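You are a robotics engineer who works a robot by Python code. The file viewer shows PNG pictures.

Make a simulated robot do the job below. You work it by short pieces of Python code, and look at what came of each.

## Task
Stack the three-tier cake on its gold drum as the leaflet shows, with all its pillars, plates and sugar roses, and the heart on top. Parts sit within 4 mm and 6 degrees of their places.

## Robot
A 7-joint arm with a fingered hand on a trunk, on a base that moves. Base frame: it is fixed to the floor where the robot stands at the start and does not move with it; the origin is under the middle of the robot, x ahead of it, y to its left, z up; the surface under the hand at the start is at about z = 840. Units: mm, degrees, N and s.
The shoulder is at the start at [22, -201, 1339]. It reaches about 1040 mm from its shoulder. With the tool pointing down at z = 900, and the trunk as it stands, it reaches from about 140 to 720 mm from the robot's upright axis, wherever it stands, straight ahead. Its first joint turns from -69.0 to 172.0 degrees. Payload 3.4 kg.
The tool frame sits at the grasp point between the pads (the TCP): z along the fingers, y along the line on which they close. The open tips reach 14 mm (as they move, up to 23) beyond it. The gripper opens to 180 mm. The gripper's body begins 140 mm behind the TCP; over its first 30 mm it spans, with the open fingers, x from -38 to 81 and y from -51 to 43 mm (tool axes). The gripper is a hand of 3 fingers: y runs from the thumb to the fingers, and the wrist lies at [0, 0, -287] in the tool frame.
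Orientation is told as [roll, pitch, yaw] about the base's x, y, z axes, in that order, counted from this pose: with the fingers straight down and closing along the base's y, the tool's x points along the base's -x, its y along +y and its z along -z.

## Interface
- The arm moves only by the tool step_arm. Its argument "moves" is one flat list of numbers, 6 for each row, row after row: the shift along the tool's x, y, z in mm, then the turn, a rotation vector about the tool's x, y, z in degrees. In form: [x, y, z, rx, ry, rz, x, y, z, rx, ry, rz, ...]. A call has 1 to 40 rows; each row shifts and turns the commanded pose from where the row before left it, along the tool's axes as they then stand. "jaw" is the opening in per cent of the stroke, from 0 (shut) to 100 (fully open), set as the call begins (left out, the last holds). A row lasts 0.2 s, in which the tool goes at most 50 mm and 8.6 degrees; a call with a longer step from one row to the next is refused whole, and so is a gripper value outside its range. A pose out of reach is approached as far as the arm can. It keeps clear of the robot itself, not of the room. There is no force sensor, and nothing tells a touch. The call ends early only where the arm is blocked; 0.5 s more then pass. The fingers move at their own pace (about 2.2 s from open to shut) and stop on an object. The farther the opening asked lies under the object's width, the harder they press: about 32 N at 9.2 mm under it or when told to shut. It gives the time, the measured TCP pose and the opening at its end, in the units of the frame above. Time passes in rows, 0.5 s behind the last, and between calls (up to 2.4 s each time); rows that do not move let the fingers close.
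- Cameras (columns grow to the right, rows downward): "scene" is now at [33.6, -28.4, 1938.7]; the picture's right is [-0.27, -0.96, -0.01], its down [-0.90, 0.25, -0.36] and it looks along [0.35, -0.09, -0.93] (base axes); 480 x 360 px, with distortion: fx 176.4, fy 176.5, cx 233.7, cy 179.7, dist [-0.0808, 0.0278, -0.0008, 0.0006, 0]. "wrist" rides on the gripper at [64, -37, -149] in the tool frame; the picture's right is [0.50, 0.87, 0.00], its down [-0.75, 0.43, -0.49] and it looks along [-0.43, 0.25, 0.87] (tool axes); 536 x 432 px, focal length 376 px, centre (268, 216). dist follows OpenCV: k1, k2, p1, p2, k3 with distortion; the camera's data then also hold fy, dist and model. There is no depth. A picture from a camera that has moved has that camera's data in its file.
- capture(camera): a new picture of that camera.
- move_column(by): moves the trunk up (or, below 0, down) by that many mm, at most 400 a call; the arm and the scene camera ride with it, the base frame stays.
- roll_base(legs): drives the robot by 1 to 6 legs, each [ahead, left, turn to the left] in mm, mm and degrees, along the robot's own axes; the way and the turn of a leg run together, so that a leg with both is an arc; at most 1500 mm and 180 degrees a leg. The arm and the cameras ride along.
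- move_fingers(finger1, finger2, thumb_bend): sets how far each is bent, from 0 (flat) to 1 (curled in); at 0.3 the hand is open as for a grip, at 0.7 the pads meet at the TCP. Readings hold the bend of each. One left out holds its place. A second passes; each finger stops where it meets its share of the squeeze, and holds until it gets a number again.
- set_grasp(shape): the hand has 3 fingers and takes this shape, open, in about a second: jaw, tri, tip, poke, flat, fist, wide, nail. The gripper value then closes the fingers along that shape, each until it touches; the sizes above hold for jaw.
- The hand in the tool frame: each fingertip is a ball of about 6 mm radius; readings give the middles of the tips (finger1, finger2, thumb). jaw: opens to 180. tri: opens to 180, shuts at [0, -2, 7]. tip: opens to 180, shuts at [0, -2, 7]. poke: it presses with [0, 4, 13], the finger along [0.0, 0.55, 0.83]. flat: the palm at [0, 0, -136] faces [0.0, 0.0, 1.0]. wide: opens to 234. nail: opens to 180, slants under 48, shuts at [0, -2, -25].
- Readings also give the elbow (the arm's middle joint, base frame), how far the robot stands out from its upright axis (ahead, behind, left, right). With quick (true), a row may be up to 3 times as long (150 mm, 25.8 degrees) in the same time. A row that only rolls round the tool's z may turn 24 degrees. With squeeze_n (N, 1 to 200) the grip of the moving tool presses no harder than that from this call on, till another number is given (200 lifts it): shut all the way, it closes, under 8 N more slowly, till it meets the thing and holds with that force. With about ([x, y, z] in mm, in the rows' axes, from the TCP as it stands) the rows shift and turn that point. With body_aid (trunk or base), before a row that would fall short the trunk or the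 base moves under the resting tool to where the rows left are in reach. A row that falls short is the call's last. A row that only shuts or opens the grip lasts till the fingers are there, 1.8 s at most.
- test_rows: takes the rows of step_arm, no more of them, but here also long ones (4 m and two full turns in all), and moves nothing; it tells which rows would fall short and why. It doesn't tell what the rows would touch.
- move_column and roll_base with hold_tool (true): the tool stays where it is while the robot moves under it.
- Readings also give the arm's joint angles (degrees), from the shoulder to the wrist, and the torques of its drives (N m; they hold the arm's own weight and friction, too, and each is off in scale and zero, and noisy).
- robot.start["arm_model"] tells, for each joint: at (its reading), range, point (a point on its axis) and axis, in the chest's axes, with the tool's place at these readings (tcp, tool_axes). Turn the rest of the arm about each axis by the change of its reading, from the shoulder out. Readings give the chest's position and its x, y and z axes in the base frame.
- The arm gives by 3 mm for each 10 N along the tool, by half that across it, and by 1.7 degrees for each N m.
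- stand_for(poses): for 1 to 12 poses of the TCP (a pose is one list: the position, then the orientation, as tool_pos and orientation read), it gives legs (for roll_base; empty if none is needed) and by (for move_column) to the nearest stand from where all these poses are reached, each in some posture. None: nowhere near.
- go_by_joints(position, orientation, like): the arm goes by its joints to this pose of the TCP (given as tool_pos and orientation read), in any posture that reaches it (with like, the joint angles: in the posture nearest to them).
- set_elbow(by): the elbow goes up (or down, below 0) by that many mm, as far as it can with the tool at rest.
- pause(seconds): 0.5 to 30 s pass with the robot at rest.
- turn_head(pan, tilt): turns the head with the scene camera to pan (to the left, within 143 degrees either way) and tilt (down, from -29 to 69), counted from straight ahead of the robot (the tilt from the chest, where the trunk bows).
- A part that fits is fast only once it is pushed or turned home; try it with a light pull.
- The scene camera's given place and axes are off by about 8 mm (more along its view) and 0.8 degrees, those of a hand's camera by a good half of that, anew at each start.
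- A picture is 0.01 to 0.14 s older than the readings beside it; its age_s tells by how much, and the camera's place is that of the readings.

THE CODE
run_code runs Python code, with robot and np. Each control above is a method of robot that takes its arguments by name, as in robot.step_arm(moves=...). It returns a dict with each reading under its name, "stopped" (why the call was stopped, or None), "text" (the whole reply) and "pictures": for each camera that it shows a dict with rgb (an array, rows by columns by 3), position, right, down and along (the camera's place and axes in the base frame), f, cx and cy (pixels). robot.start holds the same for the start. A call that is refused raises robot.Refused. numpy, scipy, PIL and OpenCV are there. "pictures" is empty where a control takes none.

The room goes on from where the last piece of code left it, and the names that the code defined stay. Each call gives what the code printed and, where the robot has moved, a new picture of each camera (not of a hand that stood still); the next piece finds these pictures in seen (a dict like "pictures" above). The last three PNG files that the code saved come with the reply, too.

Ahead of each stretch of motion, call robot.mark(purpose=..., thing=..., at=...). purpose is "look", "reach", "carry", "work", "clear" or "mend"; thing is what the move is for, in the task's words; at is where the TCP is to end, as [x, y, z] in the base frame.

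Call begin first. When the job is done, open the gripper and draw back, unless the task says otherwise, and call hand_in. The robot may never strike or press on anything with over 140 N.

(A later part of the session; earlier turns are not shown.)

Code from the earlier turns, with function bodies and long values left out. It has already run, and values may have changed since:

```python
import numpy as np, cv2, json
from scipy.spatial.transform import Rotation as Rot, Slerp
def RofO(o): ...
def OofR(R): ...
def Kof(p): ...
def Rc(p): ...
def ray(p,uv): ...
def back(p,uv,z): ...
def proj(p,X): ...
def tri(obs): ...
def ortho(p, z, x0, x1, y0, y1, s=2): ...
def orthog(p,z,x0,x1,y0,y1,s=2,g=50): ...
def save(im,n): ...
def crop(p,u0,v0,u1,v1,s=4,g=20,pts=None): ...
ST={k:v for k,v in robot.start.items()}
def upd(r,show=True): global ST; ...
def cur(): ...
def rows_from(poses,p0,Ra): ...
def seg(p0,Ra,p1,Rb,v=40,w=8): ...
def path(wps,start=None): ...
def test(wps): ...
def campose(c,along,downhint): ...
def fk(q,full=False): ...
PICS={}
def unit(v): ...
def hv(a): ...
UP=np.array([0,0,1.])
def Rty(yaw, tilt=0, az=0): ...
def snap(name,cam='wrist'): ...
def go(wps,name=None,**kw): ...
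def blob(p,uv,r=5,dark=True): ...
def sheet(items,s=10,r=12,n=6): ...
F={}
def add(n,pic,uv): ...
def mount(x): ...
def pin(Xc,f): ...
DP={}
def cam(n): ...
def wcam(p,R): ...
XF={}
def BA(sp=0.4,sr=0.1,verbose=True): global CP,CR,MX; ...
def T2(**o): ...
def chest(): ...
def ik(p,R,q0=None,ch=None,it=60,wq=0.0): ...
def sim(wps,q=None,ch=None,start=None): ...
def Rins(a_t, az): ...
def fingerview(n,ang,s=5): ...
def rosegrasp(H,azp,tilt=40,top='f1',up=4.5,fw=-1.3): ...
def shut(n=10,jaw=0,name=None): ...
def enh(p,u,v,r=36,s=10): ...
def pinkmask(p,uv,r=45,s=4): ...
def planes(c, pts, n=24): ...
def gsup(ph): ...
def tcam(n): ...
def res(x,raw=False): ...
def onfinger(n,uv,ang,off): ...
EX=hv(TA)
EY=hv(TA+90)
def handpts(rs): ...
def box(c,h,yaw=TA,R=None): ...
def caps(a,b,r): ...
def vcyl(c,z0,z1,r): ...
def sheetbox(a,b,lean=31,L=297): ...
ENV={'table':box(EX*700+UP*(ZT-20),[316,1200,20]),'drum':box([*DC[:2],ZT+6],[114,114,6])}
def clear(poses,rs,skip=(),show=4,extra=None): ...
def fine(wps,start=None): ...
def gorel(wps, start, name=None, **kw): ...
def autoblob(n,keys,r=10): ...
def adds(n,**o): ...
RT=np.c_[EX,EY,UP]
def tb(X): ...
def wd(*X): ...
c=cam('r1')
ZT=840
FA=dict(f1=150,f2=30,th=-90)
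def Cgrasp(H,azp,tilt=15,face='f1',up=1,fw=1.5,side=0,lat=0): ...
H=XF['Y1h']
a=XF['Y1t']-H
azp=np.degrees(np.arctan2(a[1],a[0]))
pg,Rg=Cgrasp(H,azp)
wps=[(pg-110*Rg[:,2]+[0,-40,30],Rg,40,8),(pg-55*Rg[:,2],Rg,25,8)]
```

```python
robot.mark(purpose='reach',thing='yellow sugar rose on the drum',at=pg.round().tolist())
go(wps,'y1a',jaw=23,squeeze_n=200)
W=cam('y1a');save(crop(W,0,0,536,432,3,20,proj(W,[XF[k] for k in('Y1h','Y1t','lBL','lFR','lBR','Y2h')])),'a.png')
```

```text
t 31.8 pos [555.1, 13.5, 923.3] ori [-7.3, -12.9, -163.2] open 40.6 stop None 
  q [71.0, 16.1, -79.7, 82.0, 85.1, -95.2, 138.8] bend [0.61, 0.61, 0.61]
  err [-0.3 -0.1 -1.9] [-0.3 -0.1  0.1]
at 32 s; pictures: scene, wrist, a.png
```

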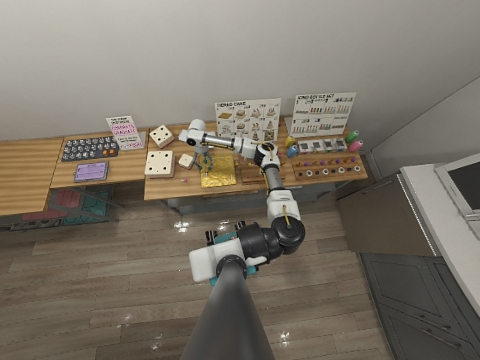

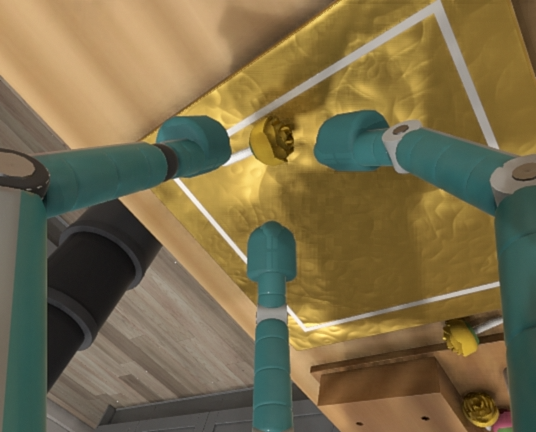

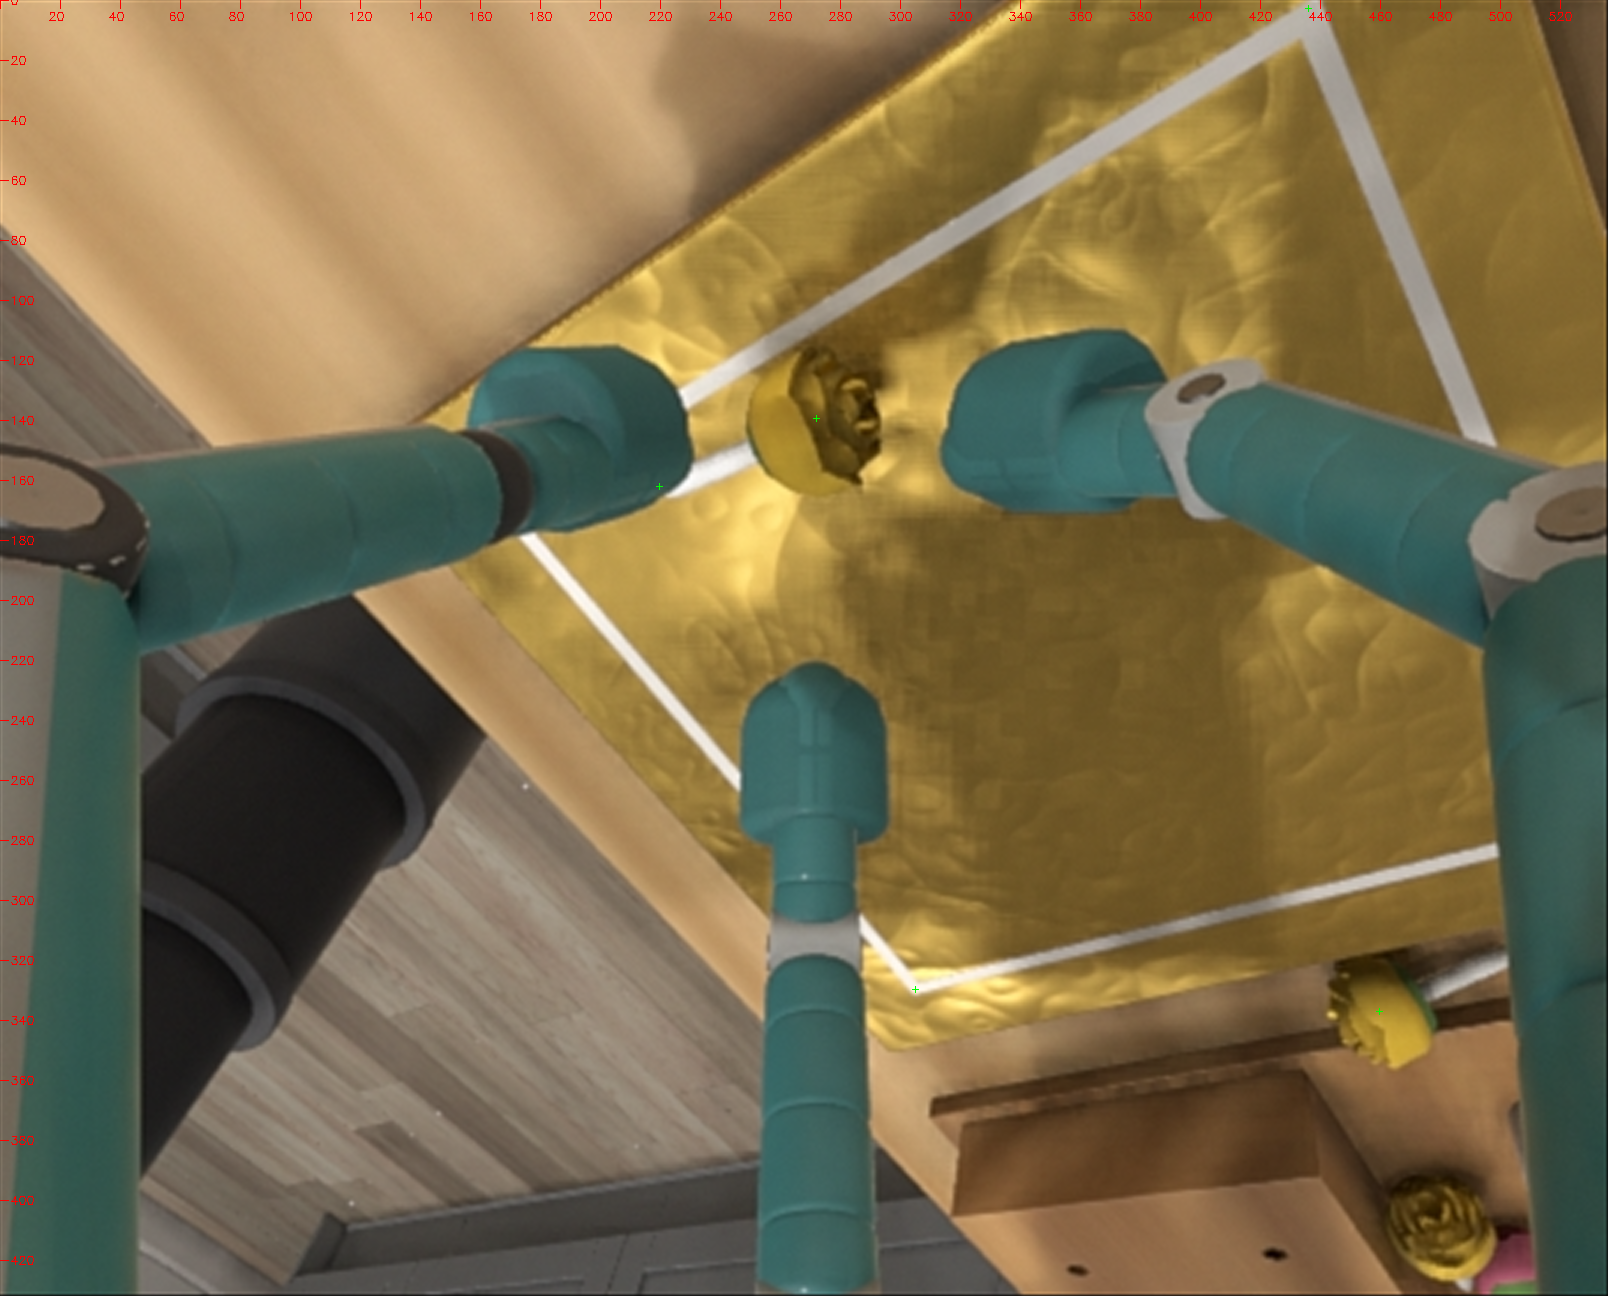

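```python
adds('Y1h',y1a=(271.6,140.2));adds('lBL',y1a=(435.6,4.8));adds('lFR',y1a=(305.3,329.5));autoblob('y1a',['hF0','hB0'],6);adds('Y2h',y1a=(460,337.3));adds('Y3h',y1a=(480,409))
adds('dFR',y1a=(296,350.5))
BA(0.7,0.15,False);H=XF['Y1h'];print(H,XF['lBL'],XF['lFR'],DP['y1a'])
pg,Rg=Cgrasp(H,azp,up=1)
gorel([(pg-10*Rg[:,2],Rg,22,5),(pg,Rg,5,5)],'y1a','y1b')
def tiprel(H,azp):
    p,R=cur();print('  tips rel',((p+np.array(ST['fingertips'])@R.T-H)@np.c_[hv(azp),hv(azp+90),UP]).round(1).tolist())
tiprel(H,azp)
W=cam('y1b');save(crop(W,170,110,380,280,6,20,proj(W,[XF[k] for k in('Y1h','Y1t')]+[W['tp']+7.3*W['tR'][:,2]])),'a.png')
```

```text
mount [-0.12, 0.31, -0.29, -6.14, 1.16, 6.1, 0.2] sd [0.1, 0.1, 0.09, 0.56, 0.49, 0.69, 0.23] rms 0.29 tips [[-0.1, 1.4], [-0.1, -0.9]]
[541.   17.1 864.4] [639.1  14.8 850.6] [ 434.4 -131.3  852.3] [-0.1  0.   0.   0.1  0.2 -0. ]
t 33.5 pos [541.1, 16.2, 873.7] ori [-7.7, -12.7, -163.1] open 40.6 stop None 
  q [66.7, 16.1, -81.3, 81.8, 81.6, -91.3, 138.2] bend [0.61, 0.61, 0.61]
  err [-0.3 -0.8  1.2] [ 0.1 -0.2  0.1]
  tips rel [[-25.5, 0.0, -4.2], [15.2, 25.3, 6.2], [15.2, -23.3, 4.6]]
at 33 s; pictures: scene, wrist, a.png
```

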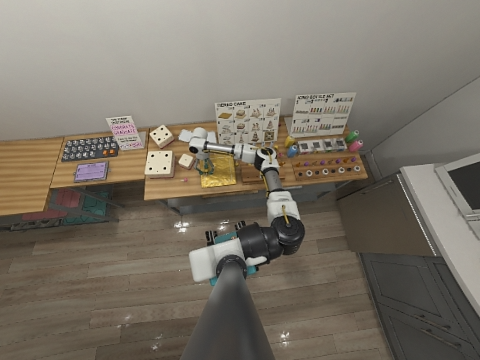

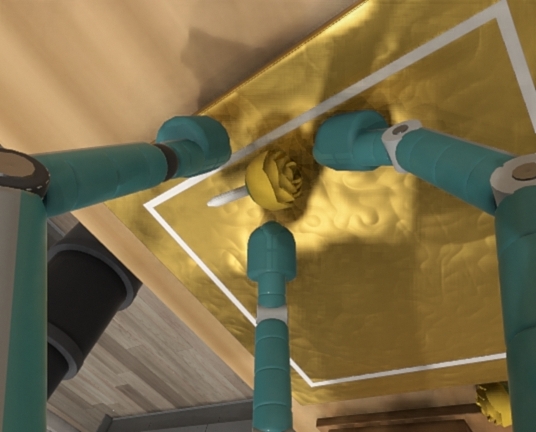

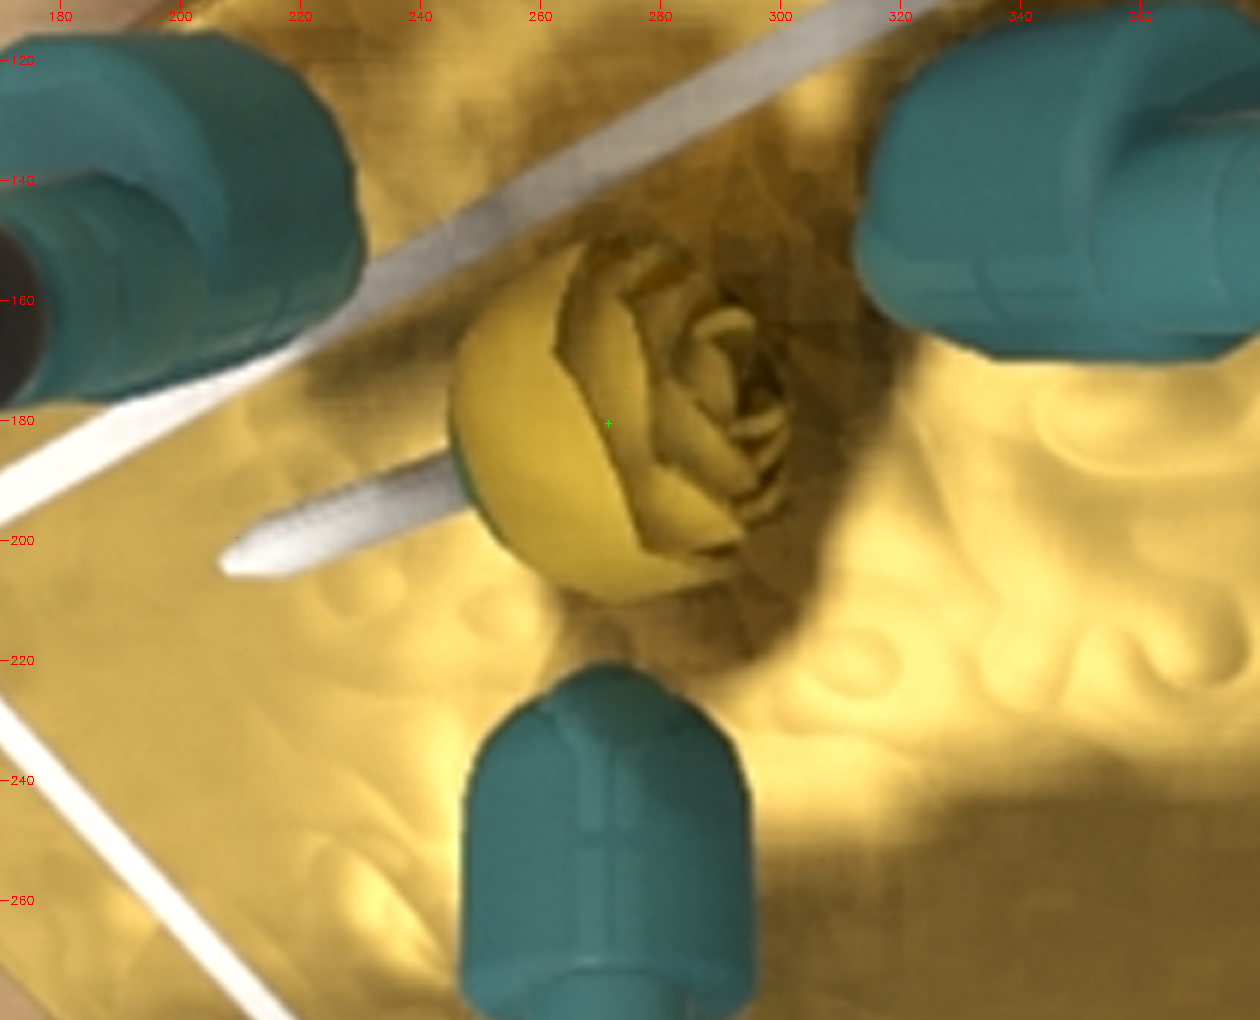

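```python
adds('Y1h',y1b=(273.2,180));adds('Y1t',y1b=(206.7,203.8))
shut(6,name='y1c');tiprel(H,azp)
save(np.hstack([crop(PICS['y1b'],190,120,350,250,5,20),crop(PICS['y1c'],190,120,350,250,5,20)]),'a.png')
```

```text
t 34.8 pos [542.0, 17.1, 871.8] ori [-7.8, -12.8, -163.0] open 18.2 stop None 
  q [66.6, 16.1, -81.3, 81.7, 81.6, -91.3, 138.1] bend [0.65, 0.66, 0.67]
  tips [[16.3, 8.9, 8.7], [-14.3, 8.3, 7.1], [0.1, -14.8, 6.2]]
  tips rel [[-16.6, -0.8, -5.8], [8.8, 14.1, 2.6], [7.8, -13.1, 3.3]]
at 35 s; pictures: scene, wrist, a.png
```

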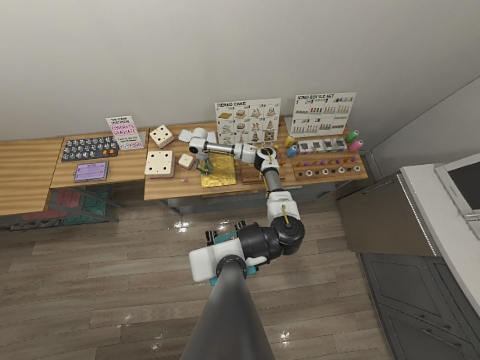

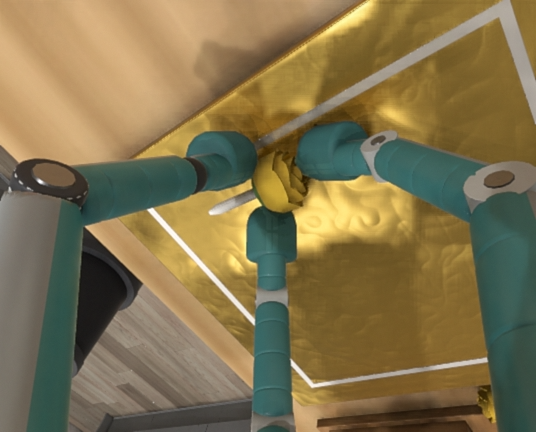

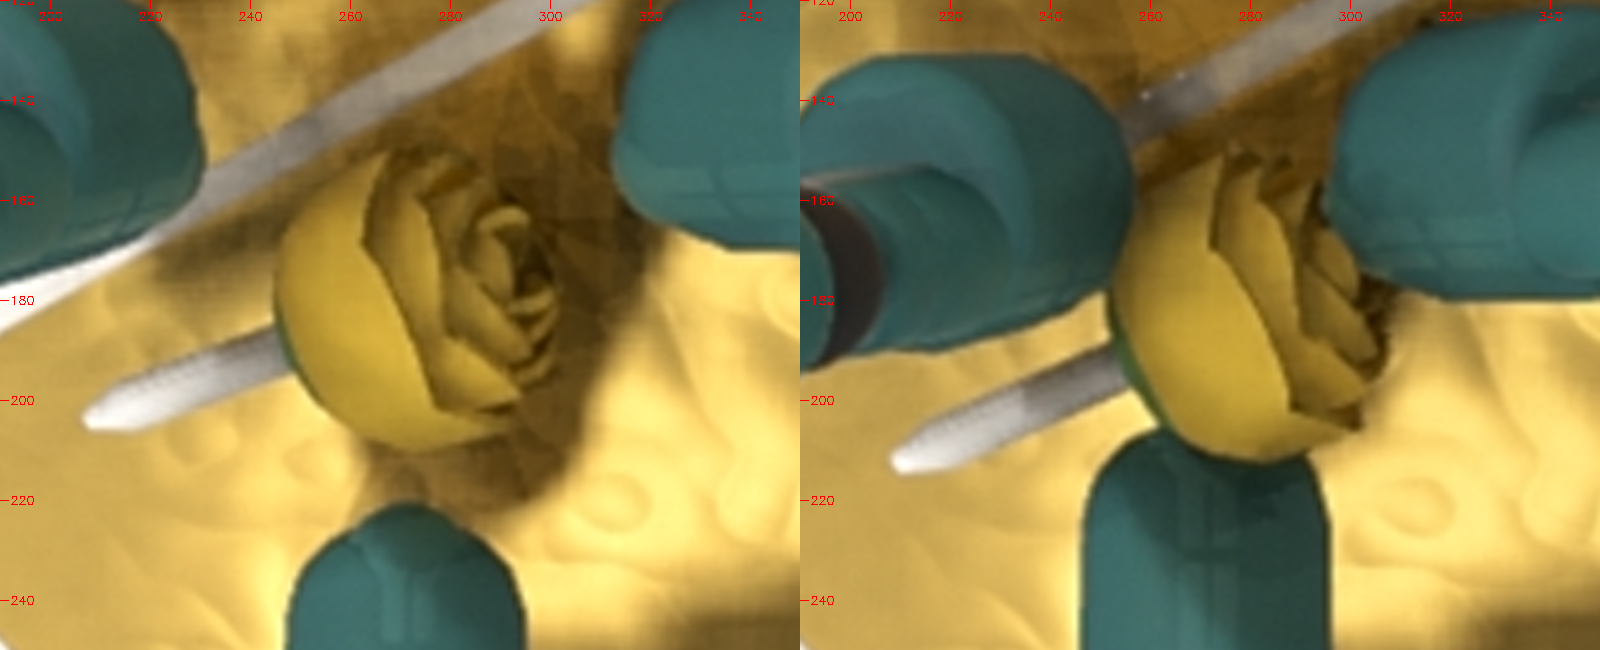

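```python
p,R=cur();tgt=wd(458,212,853.3)+(p-H)*[1,1,1]
ENV['P1']=caps(wd(493,255,853),wd(493,295,853),14)
wps=[(p+[0,0,25],R,15,8),(tgt+[0,0,35],R,40,8),(tgt+[0,0,6],R,15,8),(tgt,R,3,8)]
clear(fine(wps),27);sim(wps)
robot.mark(purpose='carry',thing='yellow sugar rose off the drum',at=tgt.round().tolist())
go(wps,'y1d');print(ST['fingertips'])
save(crop(PICS['y1d'],0,0,536,432,3,20),'a.png')
```

```text
clear [(0.7, 'table', 'f1ball', 24), (6.6, 'drum', 'f1ball', 0), (14.9, 'tier3', 'f1prox', 24), (20.0, 'P1', 'f1pad', 24)] of 25
  sim [542.   17.1 896.8] [ 68.  18. -80.  84.  83. -93. 139.] err 0.0 elbow [ 375.2 -281.6 1201.1]
  sim [488.2 131.8 895.7] [ 67.   7. -82.  84.  81. -92. 150.] err 0.0 elbow [ 380.6 -208.8 1189.1]
  sim [488.2 131.8 866.7] [ 65.   6. -83.  82.  80. -90. 148.] err 0.0 elbow [ 375.3 -204.5 1176.8]
  sim [488.2 131.8 860.7] [ 65.   6. -84.  81.  79. -89. 148.] err 0.0 elbow [ 374.2 -203.4 1174.3]
t 37.3 pos [488.6, 132.4, 860.3] ori [-7.8, -12.8, -163.0] open 18.6 stop None 
  q [65.1, 4.8, -84.3, 80.5, 79.3, -89.2, 148.3] bend [0.65, 0.66, 0.66]
  err [ 0.4  0.6 -0.4] [ 0.  0. -0.]
[[16.4, 9.0, 7.3], [-13.6, 9.0, 6.5], [0.1, -14.8, 6.2]]
at 37 s; pictures: scene, wrist, a.png
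```

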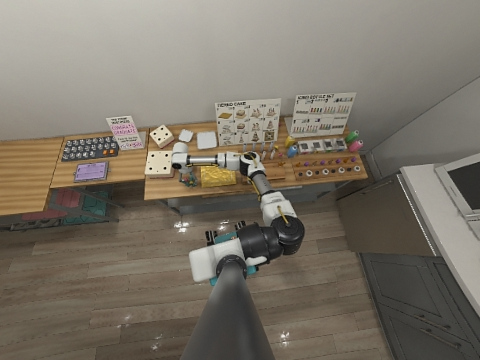

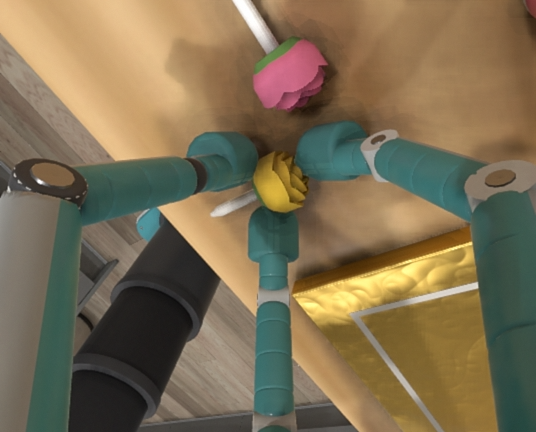

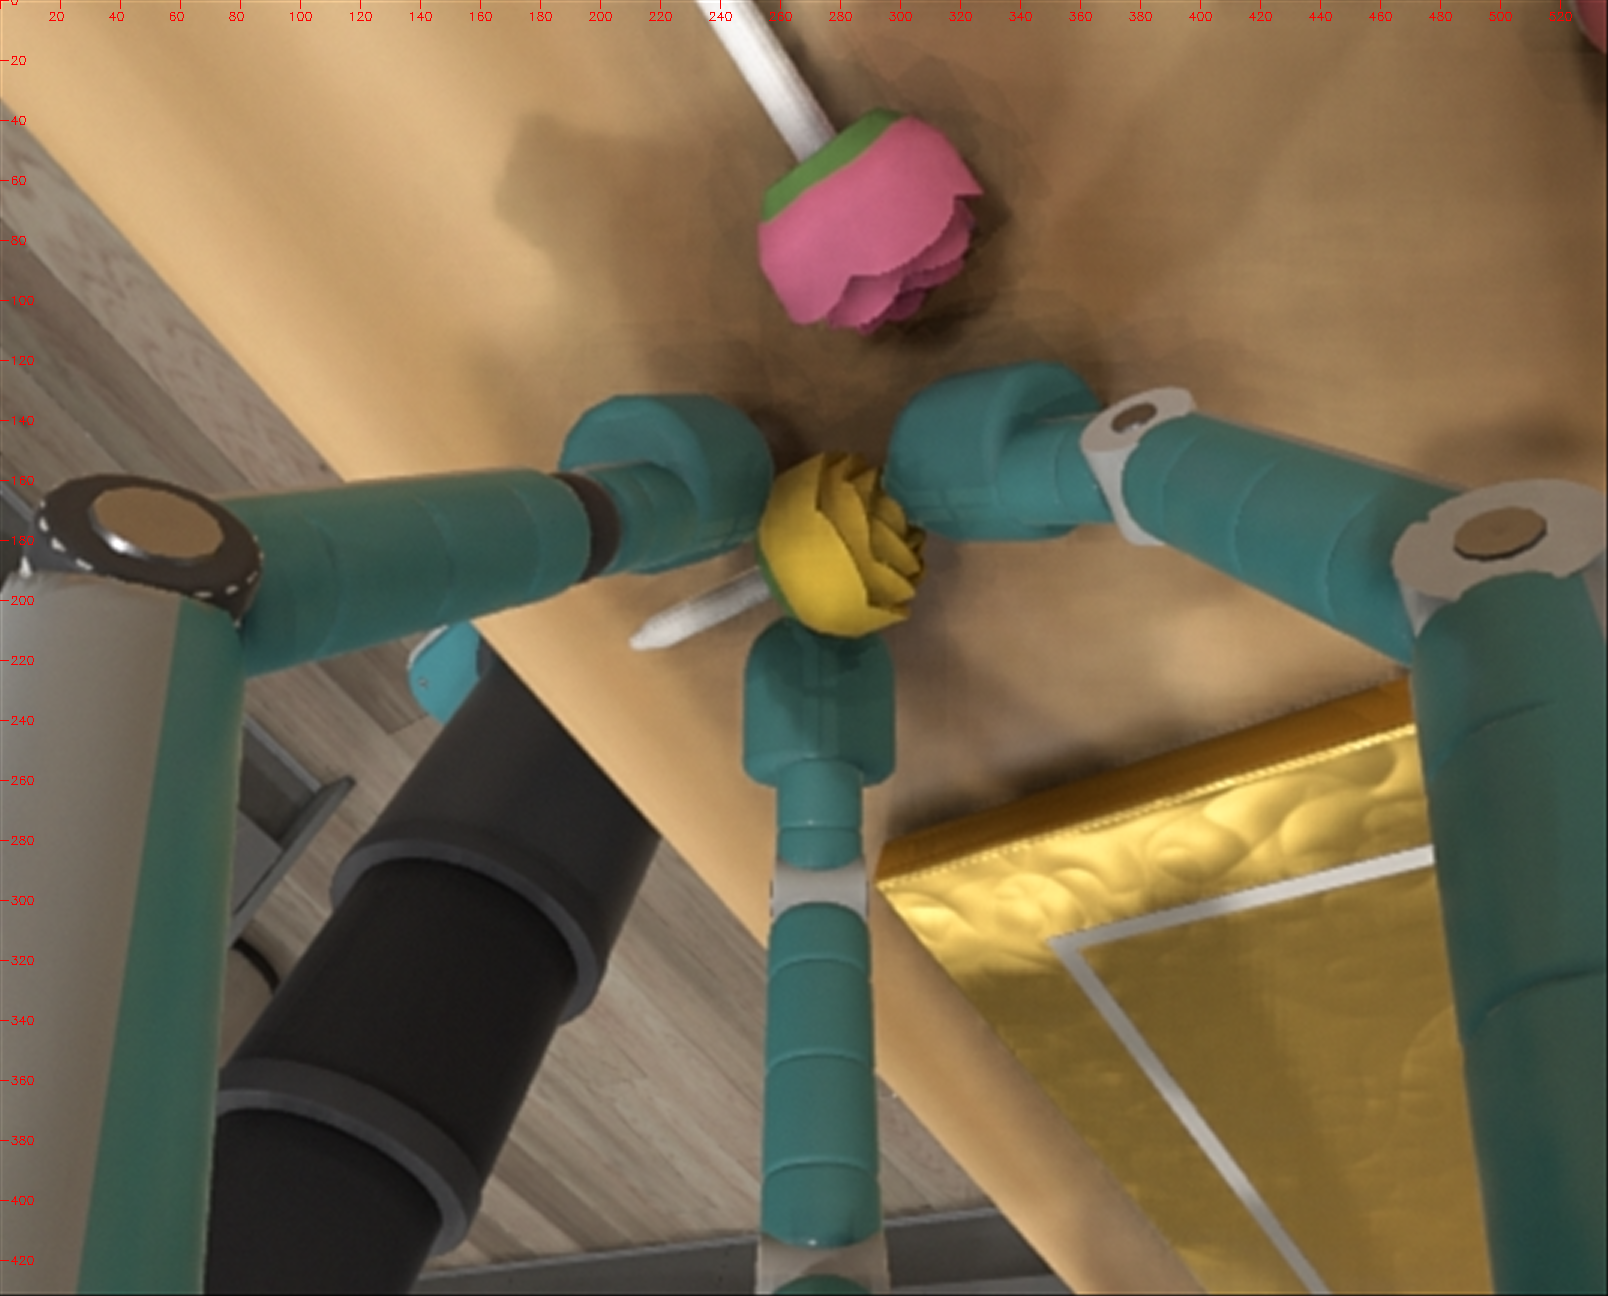

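```python
c=cam('y1d');h1=back(c,(289.5,73),853.2);t1=back(c,(236.5,-2),852.5);print(tb(h1),tb(t1),np.degrees(np.arctan2(*(t1-h1)[1::-1])))
print(tb(back(c,(280.5,181),853.5)),tb(back(c,(355,314.3),851.3)),tb(back(c,(292,294),851.3)),tb(back(c,(293.5,282),840)))
ENV['Y1']=caps(back(c,(280.5,181),853.5),back(c,(280.5,181),853.5),13.5)
a1=np.degrees(np.arctan2(*(t1-h1)[1::-1]));pg1,Rg1=Cgrasp(h1,a1,15,'th');clear([(pg1,Rg1)],26,skip=('P1',))
```

```text
[489.  247.3 853.2] [486.5 277.  852.5] 85.11973158872848
[461.1 211.  853.5] [450.4 120.4 851.3] [425.7 146.6 851.3] [423.4 145.1 840. ]
  clear [(1.5, 'table', 'thball', 0), (6.0, 'Y1', 'thpad', 0), (19.3, 'tier3', 'f2mid', 0), (39.3, 'drum', 'thmid', 0)] of 1
at 37 s; pictures: none, as the robot has not moved
```

```python
ENV['P1']=caps(h1,h1+(t1-h1)*0.5,13.5)
H=XF['Y2h'];a=XF['Y2t']-H;azp=np.degrees(np.arctan2(a[1],a[0]));print(tb(H),azp)
for lat in(0,6,10,14):
    for side in(-2,-3.5):
        pg,Rg=Cgrasp(H,azp,0,'th',up=1.5,fw=0.5,side=side,lat=lat);print(lat,side,(Rg@np.array([20.8,12,7.3])+pg-H));clear([(pg,Rg)],24,show=4)
```

```text
[ 562.  -100.9  853.3] -12.477469559326344
0 -2 [16.3 15.7  1.5]
  clear [(-11.5, 'S0', 'f2prox', 0), (-2.1, 'drum', 'f1ball', 0), (2.2, 'rackbase', 'f2ball', 0), (8.8, 'table', 'f1ball', 0)] of 1
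0 -3.5 [15.9 14.2  1.5]
  clear [(-12.0, 'S0', 'f2prox', 0), (-1.1, 'drum', 'f1ball', 0), (2.2, 'rackbase', 'f2ball', 0), (8.8, 'table', 'f1ball', 0)] of 1
6 -2 [16.2 15.5  3.7]
  clear [(-14.6, 'S0', 'f2prox', 0), (-0.0, 'drum', 'f1ball', 0), (0.1, 'rackbase', 'f2ball', 0), (6.7, 'table', 'f2ball', 0)] of 1
6 -3.5 [15.9 14.1  3.7]
  clear [(-13.8, 'S0', 'f2prox', 0), (0.1, 'rackbase', 'f2ball', 0), (0.6, 'drum', 'f1ball', 0), (6.7, 'table', 'f2ball', 0)] of 1
10 -2 [16.2 15.3  5.1]
  clear [(-13.6, 'S0', 'f2mid', 0), (-1.4, 'rackbase', 'f2ball', 0), (1.4, 'drum', 'f1ball', 0), (5.2, 'table', 'f2ball', 0)] of 1
10 -3.5 [15.9 13.9  5.1]
  clear [(-14.5, 'S0', 'f2mid', 0), (-1.4, 'rackbase', 'f2ball', 0), (2.0, 'drum', 'f1ball', 0), (5.2, 'table', 'f2ball', 0)] of 1
14 -2 [16.1 15.1  6.5]
  clear [(-14.7, 'S0', 'f2mid', 0), (-2.8, 'rackbase', 'f2ball', 0), (2.8, 'drum', 'f1ball', 0), (3.8, 'table', 'f2ball', 0)] of 1
14 -3.5 [15.8 13.6  6.5]
  clear [(-14.4, 'S0', 'f2mid', 0), (-2.8, 'rackbase', 'f2ball', 0), (3.4, 'drum', 'f1ball', 0), (3.8, 'table', 'f2ball', 0)] of 1
at 37 s; pictures: none, as the robot has not moved
```

```python
def search(H,a,face,dy,tilts,lats,r=24,up=1.5,sides=(0,),floor=('table','rackbase','drum'),skip=(),n=8,fw=0.5):
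    azp=np.degrees(np.arctan2(a[1],a[0]));out=[];pinf=caps(H+10*a,H+38*a,2.5);P,nm=handpts(r);P2,_=handpts(17)
    for d in dy:
        for t in tilts:
            for l in lats:
                for s in sides:
                    R=Rot.from_rotvec(hv(azp)*np.radians(l)).as_matrix()@Rty(azp+180-FA[face]+d,t,azp);p=H+up*UP+fw*hv(azp)+s*hv(azp+90)-7.3*R[:,2]
                    o=clear([(p,R),(p-30*R[:,2],R),(p-60*R[:,2],R)],r,skip=skip,show=0)
                    f=min(x[0] for x in o if x[1] in floor);ob=[x for x in o if x[1] not in floor][0];pc=(pinf(p+P2[:,:3]@R.T)-P2[:,3]).min()
                    out.append((round(min(f*8+6,ob[0],pc*4+4),1),d,t,l,s,f,ob[:3],round(pc,1)))
    out.sort(key=lambda x:-x[0])
    for x in out[:n]: print([float(v) if not isinstance(v,tuple) else v for v in x])
search(H,unit(a),'th',range(-35,36,5),(-15,-10,-5,0,5,10,15),(-6,-3,0,3,6,9),sides=(0,-2,-3.5),n=12)
```

```text
[12.5, -30.0, 5.0, 3.0, 0.0, 1.0, (12.5, 'S0', 'f2mid'), 2.9]
[11.6, -25.0, 15.0, 0.0, -3.5, 0.7, (12.2, 'block', 'f2pad'), 2.6]
[11.2, -25.0, 15.0, 3.0, -3.5, 1.2, (11.2, 'block', 'f2pad'), 2.9]
[10.8, -25.0, 10.0, 0.0, -2.0, 0.6, (10.9, 'S0', 'f2mid'), 2.7]
[10.6, -30.0, 10.0, 3.0, -3.5, 1.0, (11.2, 'block', 'f2pad'), 1.7]
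[10.6, -25.0, 10.0, 0.0, -3.5, 1.8, (10.6, 'S0', 'f2mid'), 1.7]
[10.5, -25.0, 10.0, 3.0, -2.0, 1.1, (10.5, 'S0', 'f2mid'), 3.0]
[10.3, -30.0, 5.0, 3.0, -2.0, 1.0, (12.1, 'S0', 'f2mid'), 1.6]
[10.3, -25.0, 10.0, 3.0, -3.5, 1.4, (10.3, 'S0', 'f2mid'), 2.1]
[10.3, -20.0, 15.0, -6.0, -3.5, 0.8, (10.3, 'S0', 'f2mid'), 2.3]
[9.8, -25.0, 10.0, -3.0, -3.5, 1.5, (11.0, 'S0', 'f2mid'), 1.4]
[9.7, -20.0, 15.0, -3.0, -3.5, 1.4, (9.7, 'S0', 'f2mid'), 2.6]
at 37 s; pictures: none, as the robot has not moved
```

```python
def Ggrasp(H,azp,face,d,t,l,s=0,up=1.5,fw=0.5):
    R=Rot.from_rotvec(hv(azp)*np.radians(l)).as_matrix()@Rty(azp+180-FA[face]+d,t,azp);return H+up*UP+fw*hv(azp)+s*hv(azp+90)-7.3*R[:,2],R
p,R=cur()
robot.mark(purpose='clear',thing='yellow sugar rose',at=(p-45*R[:,2]).round().tolist())
upd(robot.step_arm(moves=[0]*6,jaw=20))
go([(p-45*R[:,2],R,22,8)],'y1e')
pg,Rg=Ggrasp(H,azp,'th',-28,7,3,-1)
wps=[(pg-85*Rg[:,2]+25*EY,Rg,45,8),(pg-50*Rg[:,2],Rg,22,8)]
o=clear(fine(wps),25);sim(wps)
if o[0][0]>8:
    robot.mark(purpose='reach',thing='yellow sugar rose beside the drum',at=pg.round().tolist())
    go(wps,'y2a')
    W=cam('y2a');save(crop(W,0,0,536,432,3,20,proj(W,[XF[k] for k in('Y2h','Y2t','lFR','lBR','dFR','hF0','hB0','hF1','hB1','Y3h')])),'a.png')
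save(crop(PICS['y1e'],130,0,400,220,4,20),'b.png')
```

```text
t 38.5 pos [488.6, 132.2, 860.3] ori [-7.8, -12.8, -163.0] open 36.3 stop None 
  q [65.1, 4.8, -84.4, 80.5, 79.3, -89.2, 148.3] bend [0.62, 0.62, 0.62]
t 39.8 pos [498.6, 129.2, 905.8] ori [-7.8, -12.8, -163.1] open 36.6 stop None 
  q [68.0, 5.3, -81.5, 82.0, 81.8, -92.9, 149.1] bend [0.62, 0.62, 0.62]
  err [-1.2 -0.2  2. ] [-0.   0.  -0.1]
  clear [(17.1, 'S0', 'f2pad', 44), (26.5, 'block', 'f2ball', 44), (30.1, 'tier3', 'f1mid', 0), (31.5, 'Y1', 'thball', 1)] of 45
  sim [ 529.4 -172.8  946.3] [ 69.  51. -83. 120.  67. -84. 110.] err 0.0 elbow [ 272.7 -475.1 1247.8]
  sim [ 529.8 -196.6  911.6] [ 66.  53. -85. 118.  64. -79. 107.] err 0.0 elbow [ 258.  -484.3 1238.4]
t 42.2 pos [530.7, -195.6, 910.5] ori [4.6, 5.7, -130.7] open 36.6 stop None 
  q [67.3, 51.8, -86.3, 118.3, 64.1, -80.3, 108.7] bend [0.62, 0.62, 0.62]
  err [ 0.9  1.  -1.1] [-0.1  0.3 -0.3]
at 42 s; pictures: scene, wrist, a.png, b.png
```

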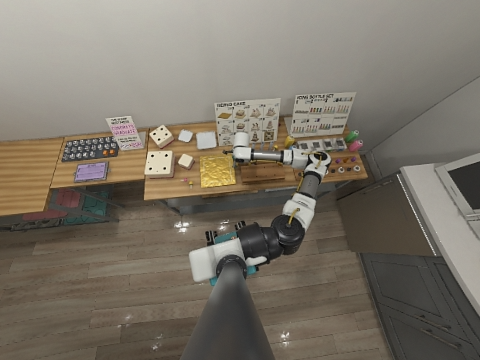

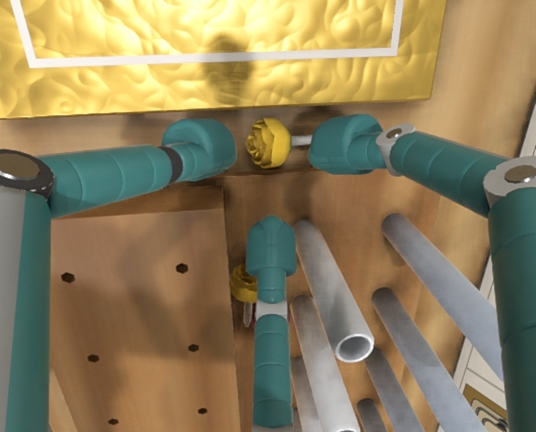

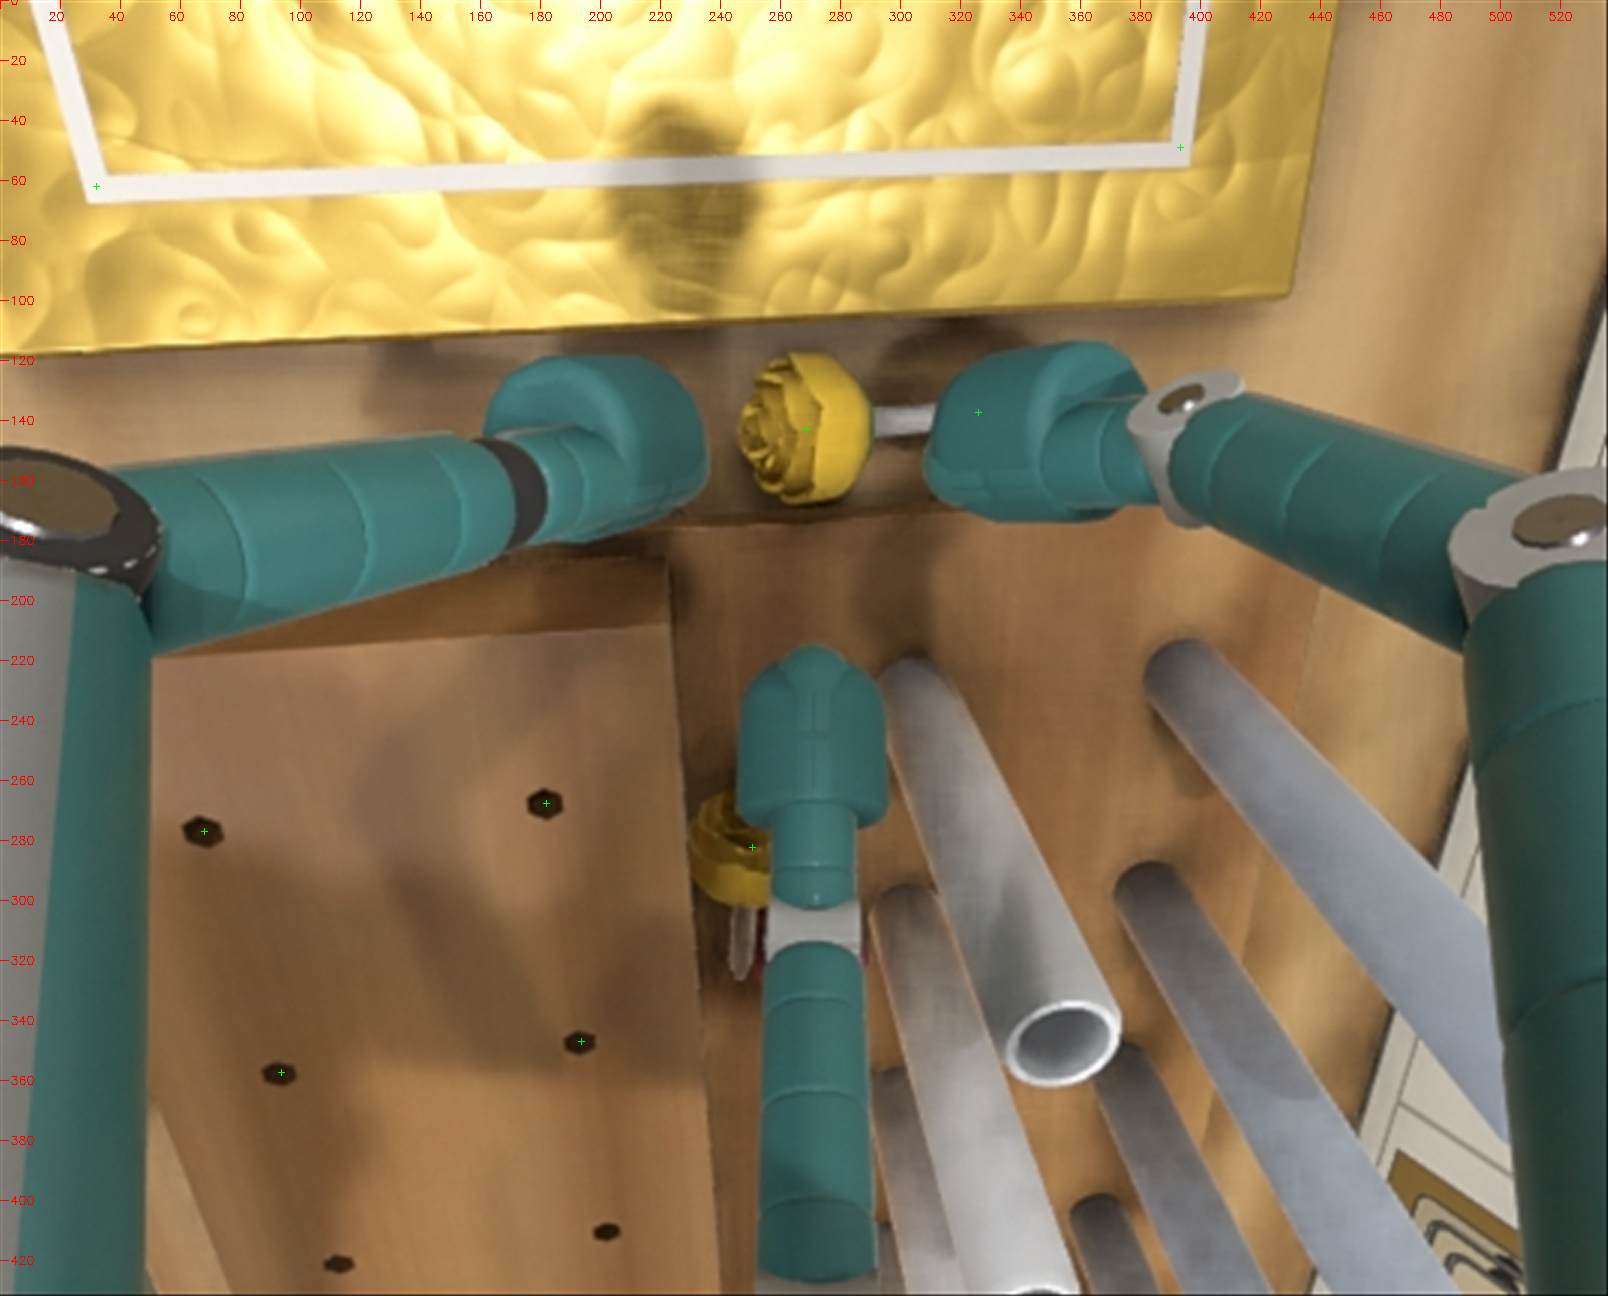

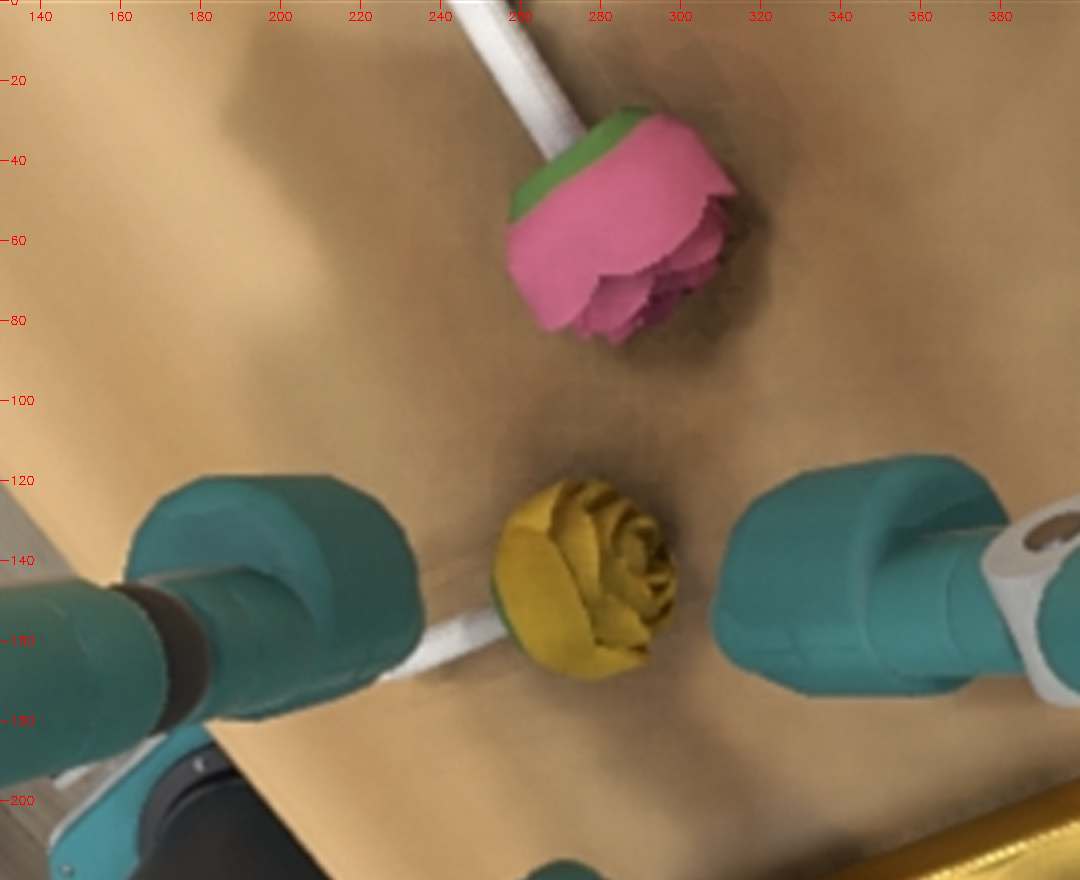

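```python
autoblob('y2a',['hF0','hB0','hF1','hB1','hF2','hB2'],9);adds('Y2h',y2a=(268.7,142.8));adds('lFR',y2a=(32.3,63.2));adds('lBR',y2a=(393.5,51.3));adds('S0',y2a=(354.3,347.7));adds('Y3t',y2a=(246.6,326.3));adds('dBR',y2a=(430.5,98.5))
BA(0.7,0.15,False);H=XF['Y2h'];print(tb(H),DP['y2a'],tb(XF['Y3t']),tb(XF['Y3h']))
pg,Rg=Ggrasp(H,azp,'th',-28,7,3,-1,up=1.2)
o=clear([(pg,Rg)],25)
gorel([(pg-10*Rg[:,2],Rg,20,5),(pg,Rg,5,5)],'y2a','y2b');tiprel(H,azp)
W=cam('y2b');save(crop(W,170,110,380,280,6,20,proj(W,[XF[k] for k in('Y2h','Y2t')]+[W['tp']+7.3*W['tR'][:,2]])),'a.png')
```

```text
mount [-0.1, 0.34, -0.33, -6.23, 1.06, 5.98, 0.23] sd [0.09, 0.1, 0.09, 0.53, 0.47, 0.65, 0.22] rms 0.3 tips [[-0.3, 1.4], [-0.1, -0.9]]
[ 561.8 -100.5  853.8] [ 0.  -0.   0.1  0.   0.4  0.1] [ 543.9 -226.9  859. ] [ 547.7 -188.   861.8]
  clear [(0.5, 'drum', 'thpad', 0), (1.2, 'rackbase', 'f2ball', 0), (7.0, 'table', 'thball', 0), (11.7, 'S0', 'f2mid', 0)] of 1
t 43.5 pos [536.2, -197.1, 863.3] ori [5.3, 5.7, -130.6] open 36.8 stop None 
  q [63.1, 50.0, -87.9, 114.0, 59.2, -76.3, 108.0] bend [0.62, 0.62, 0.62]
  err [ 0.  -2.1  1. ] [-0.5 -0.2 -0.2]
  tips rel [[21.4, 9.7, 5.4], [1.2, -27.3, 1.7], [-21.2, 8.8, 0.3]]
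at 44 s; pictures: scene, wrist, a.png
```

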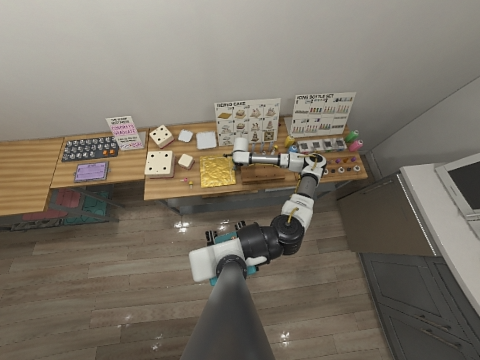

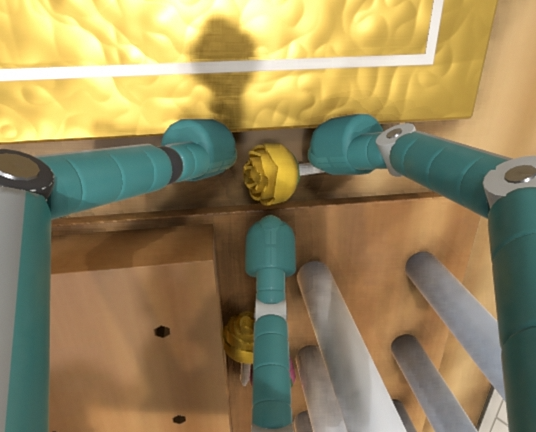

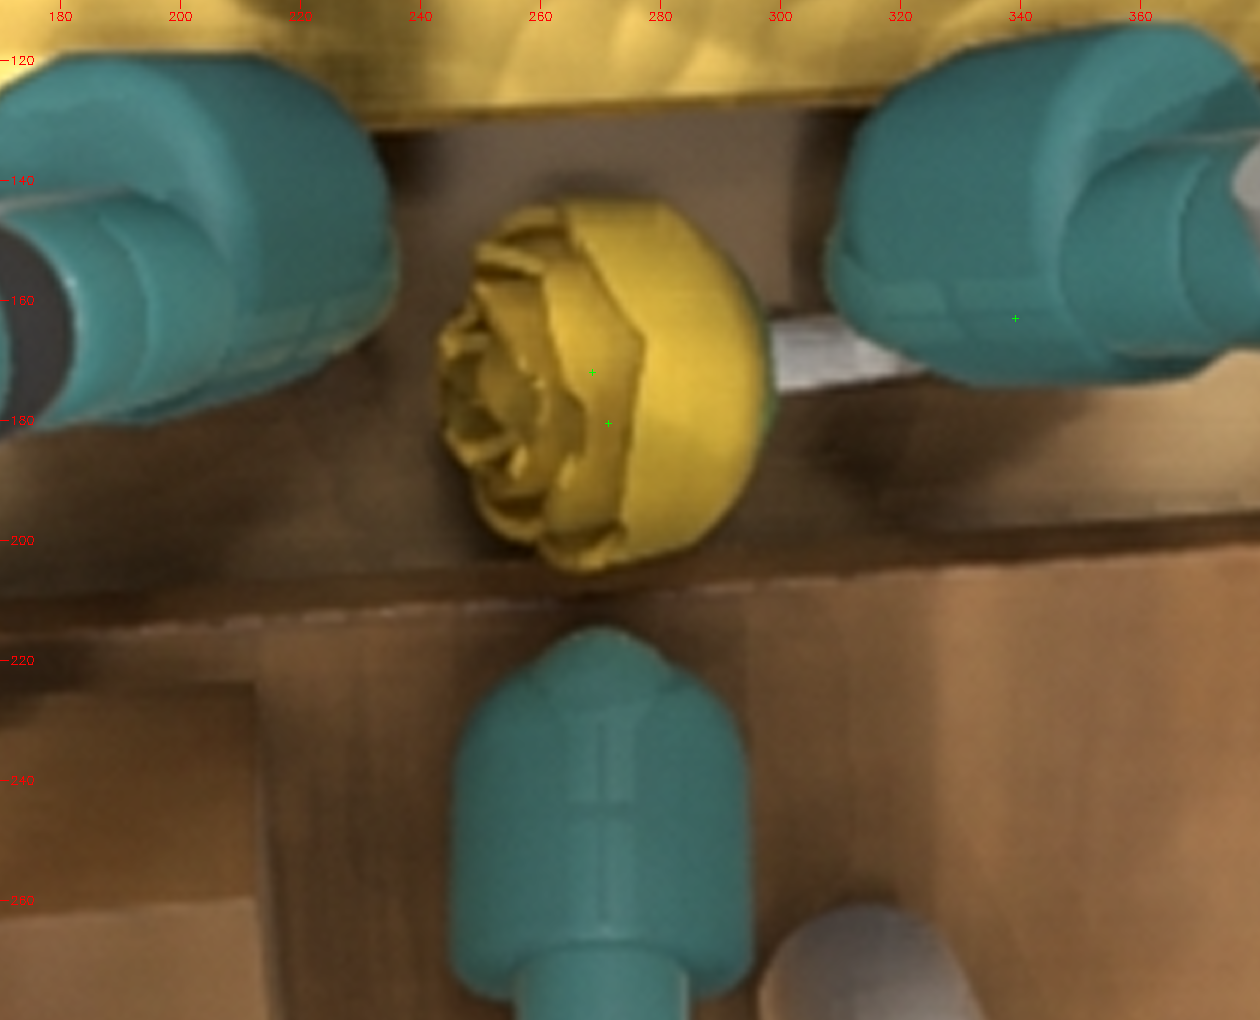

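```python
shut(6,name='y2c');tiprel(H,azp)
save(np.hstack([crop(PICS['y2b'],195,120,355,250,5,20),crop(PICS['y2c'],195,120,355,250,5,20)]),'a.png')
```

```text
t 44.8 pos [536.0, -195.3, 862.3] ori [5.1, 5.9, -130.6] open 20.7 stop None 
  q [63.1, 50.0, -87.9, 114.0, 59.2, -76.2, 108.0] bend [0.66, 0.66, 0.65]
  tips [[12.6, 7.4, 7.9], [-14.0, 7.5, 6.8], [0.4, -17.1, 6.0]]
  tips rel [[12.9, 6.2, 2.6], [0.4, -17.2, 1.0], [-14.5, 7.1, 1.1]]
at 45 s; pictures: scene, wrist, a.png
```

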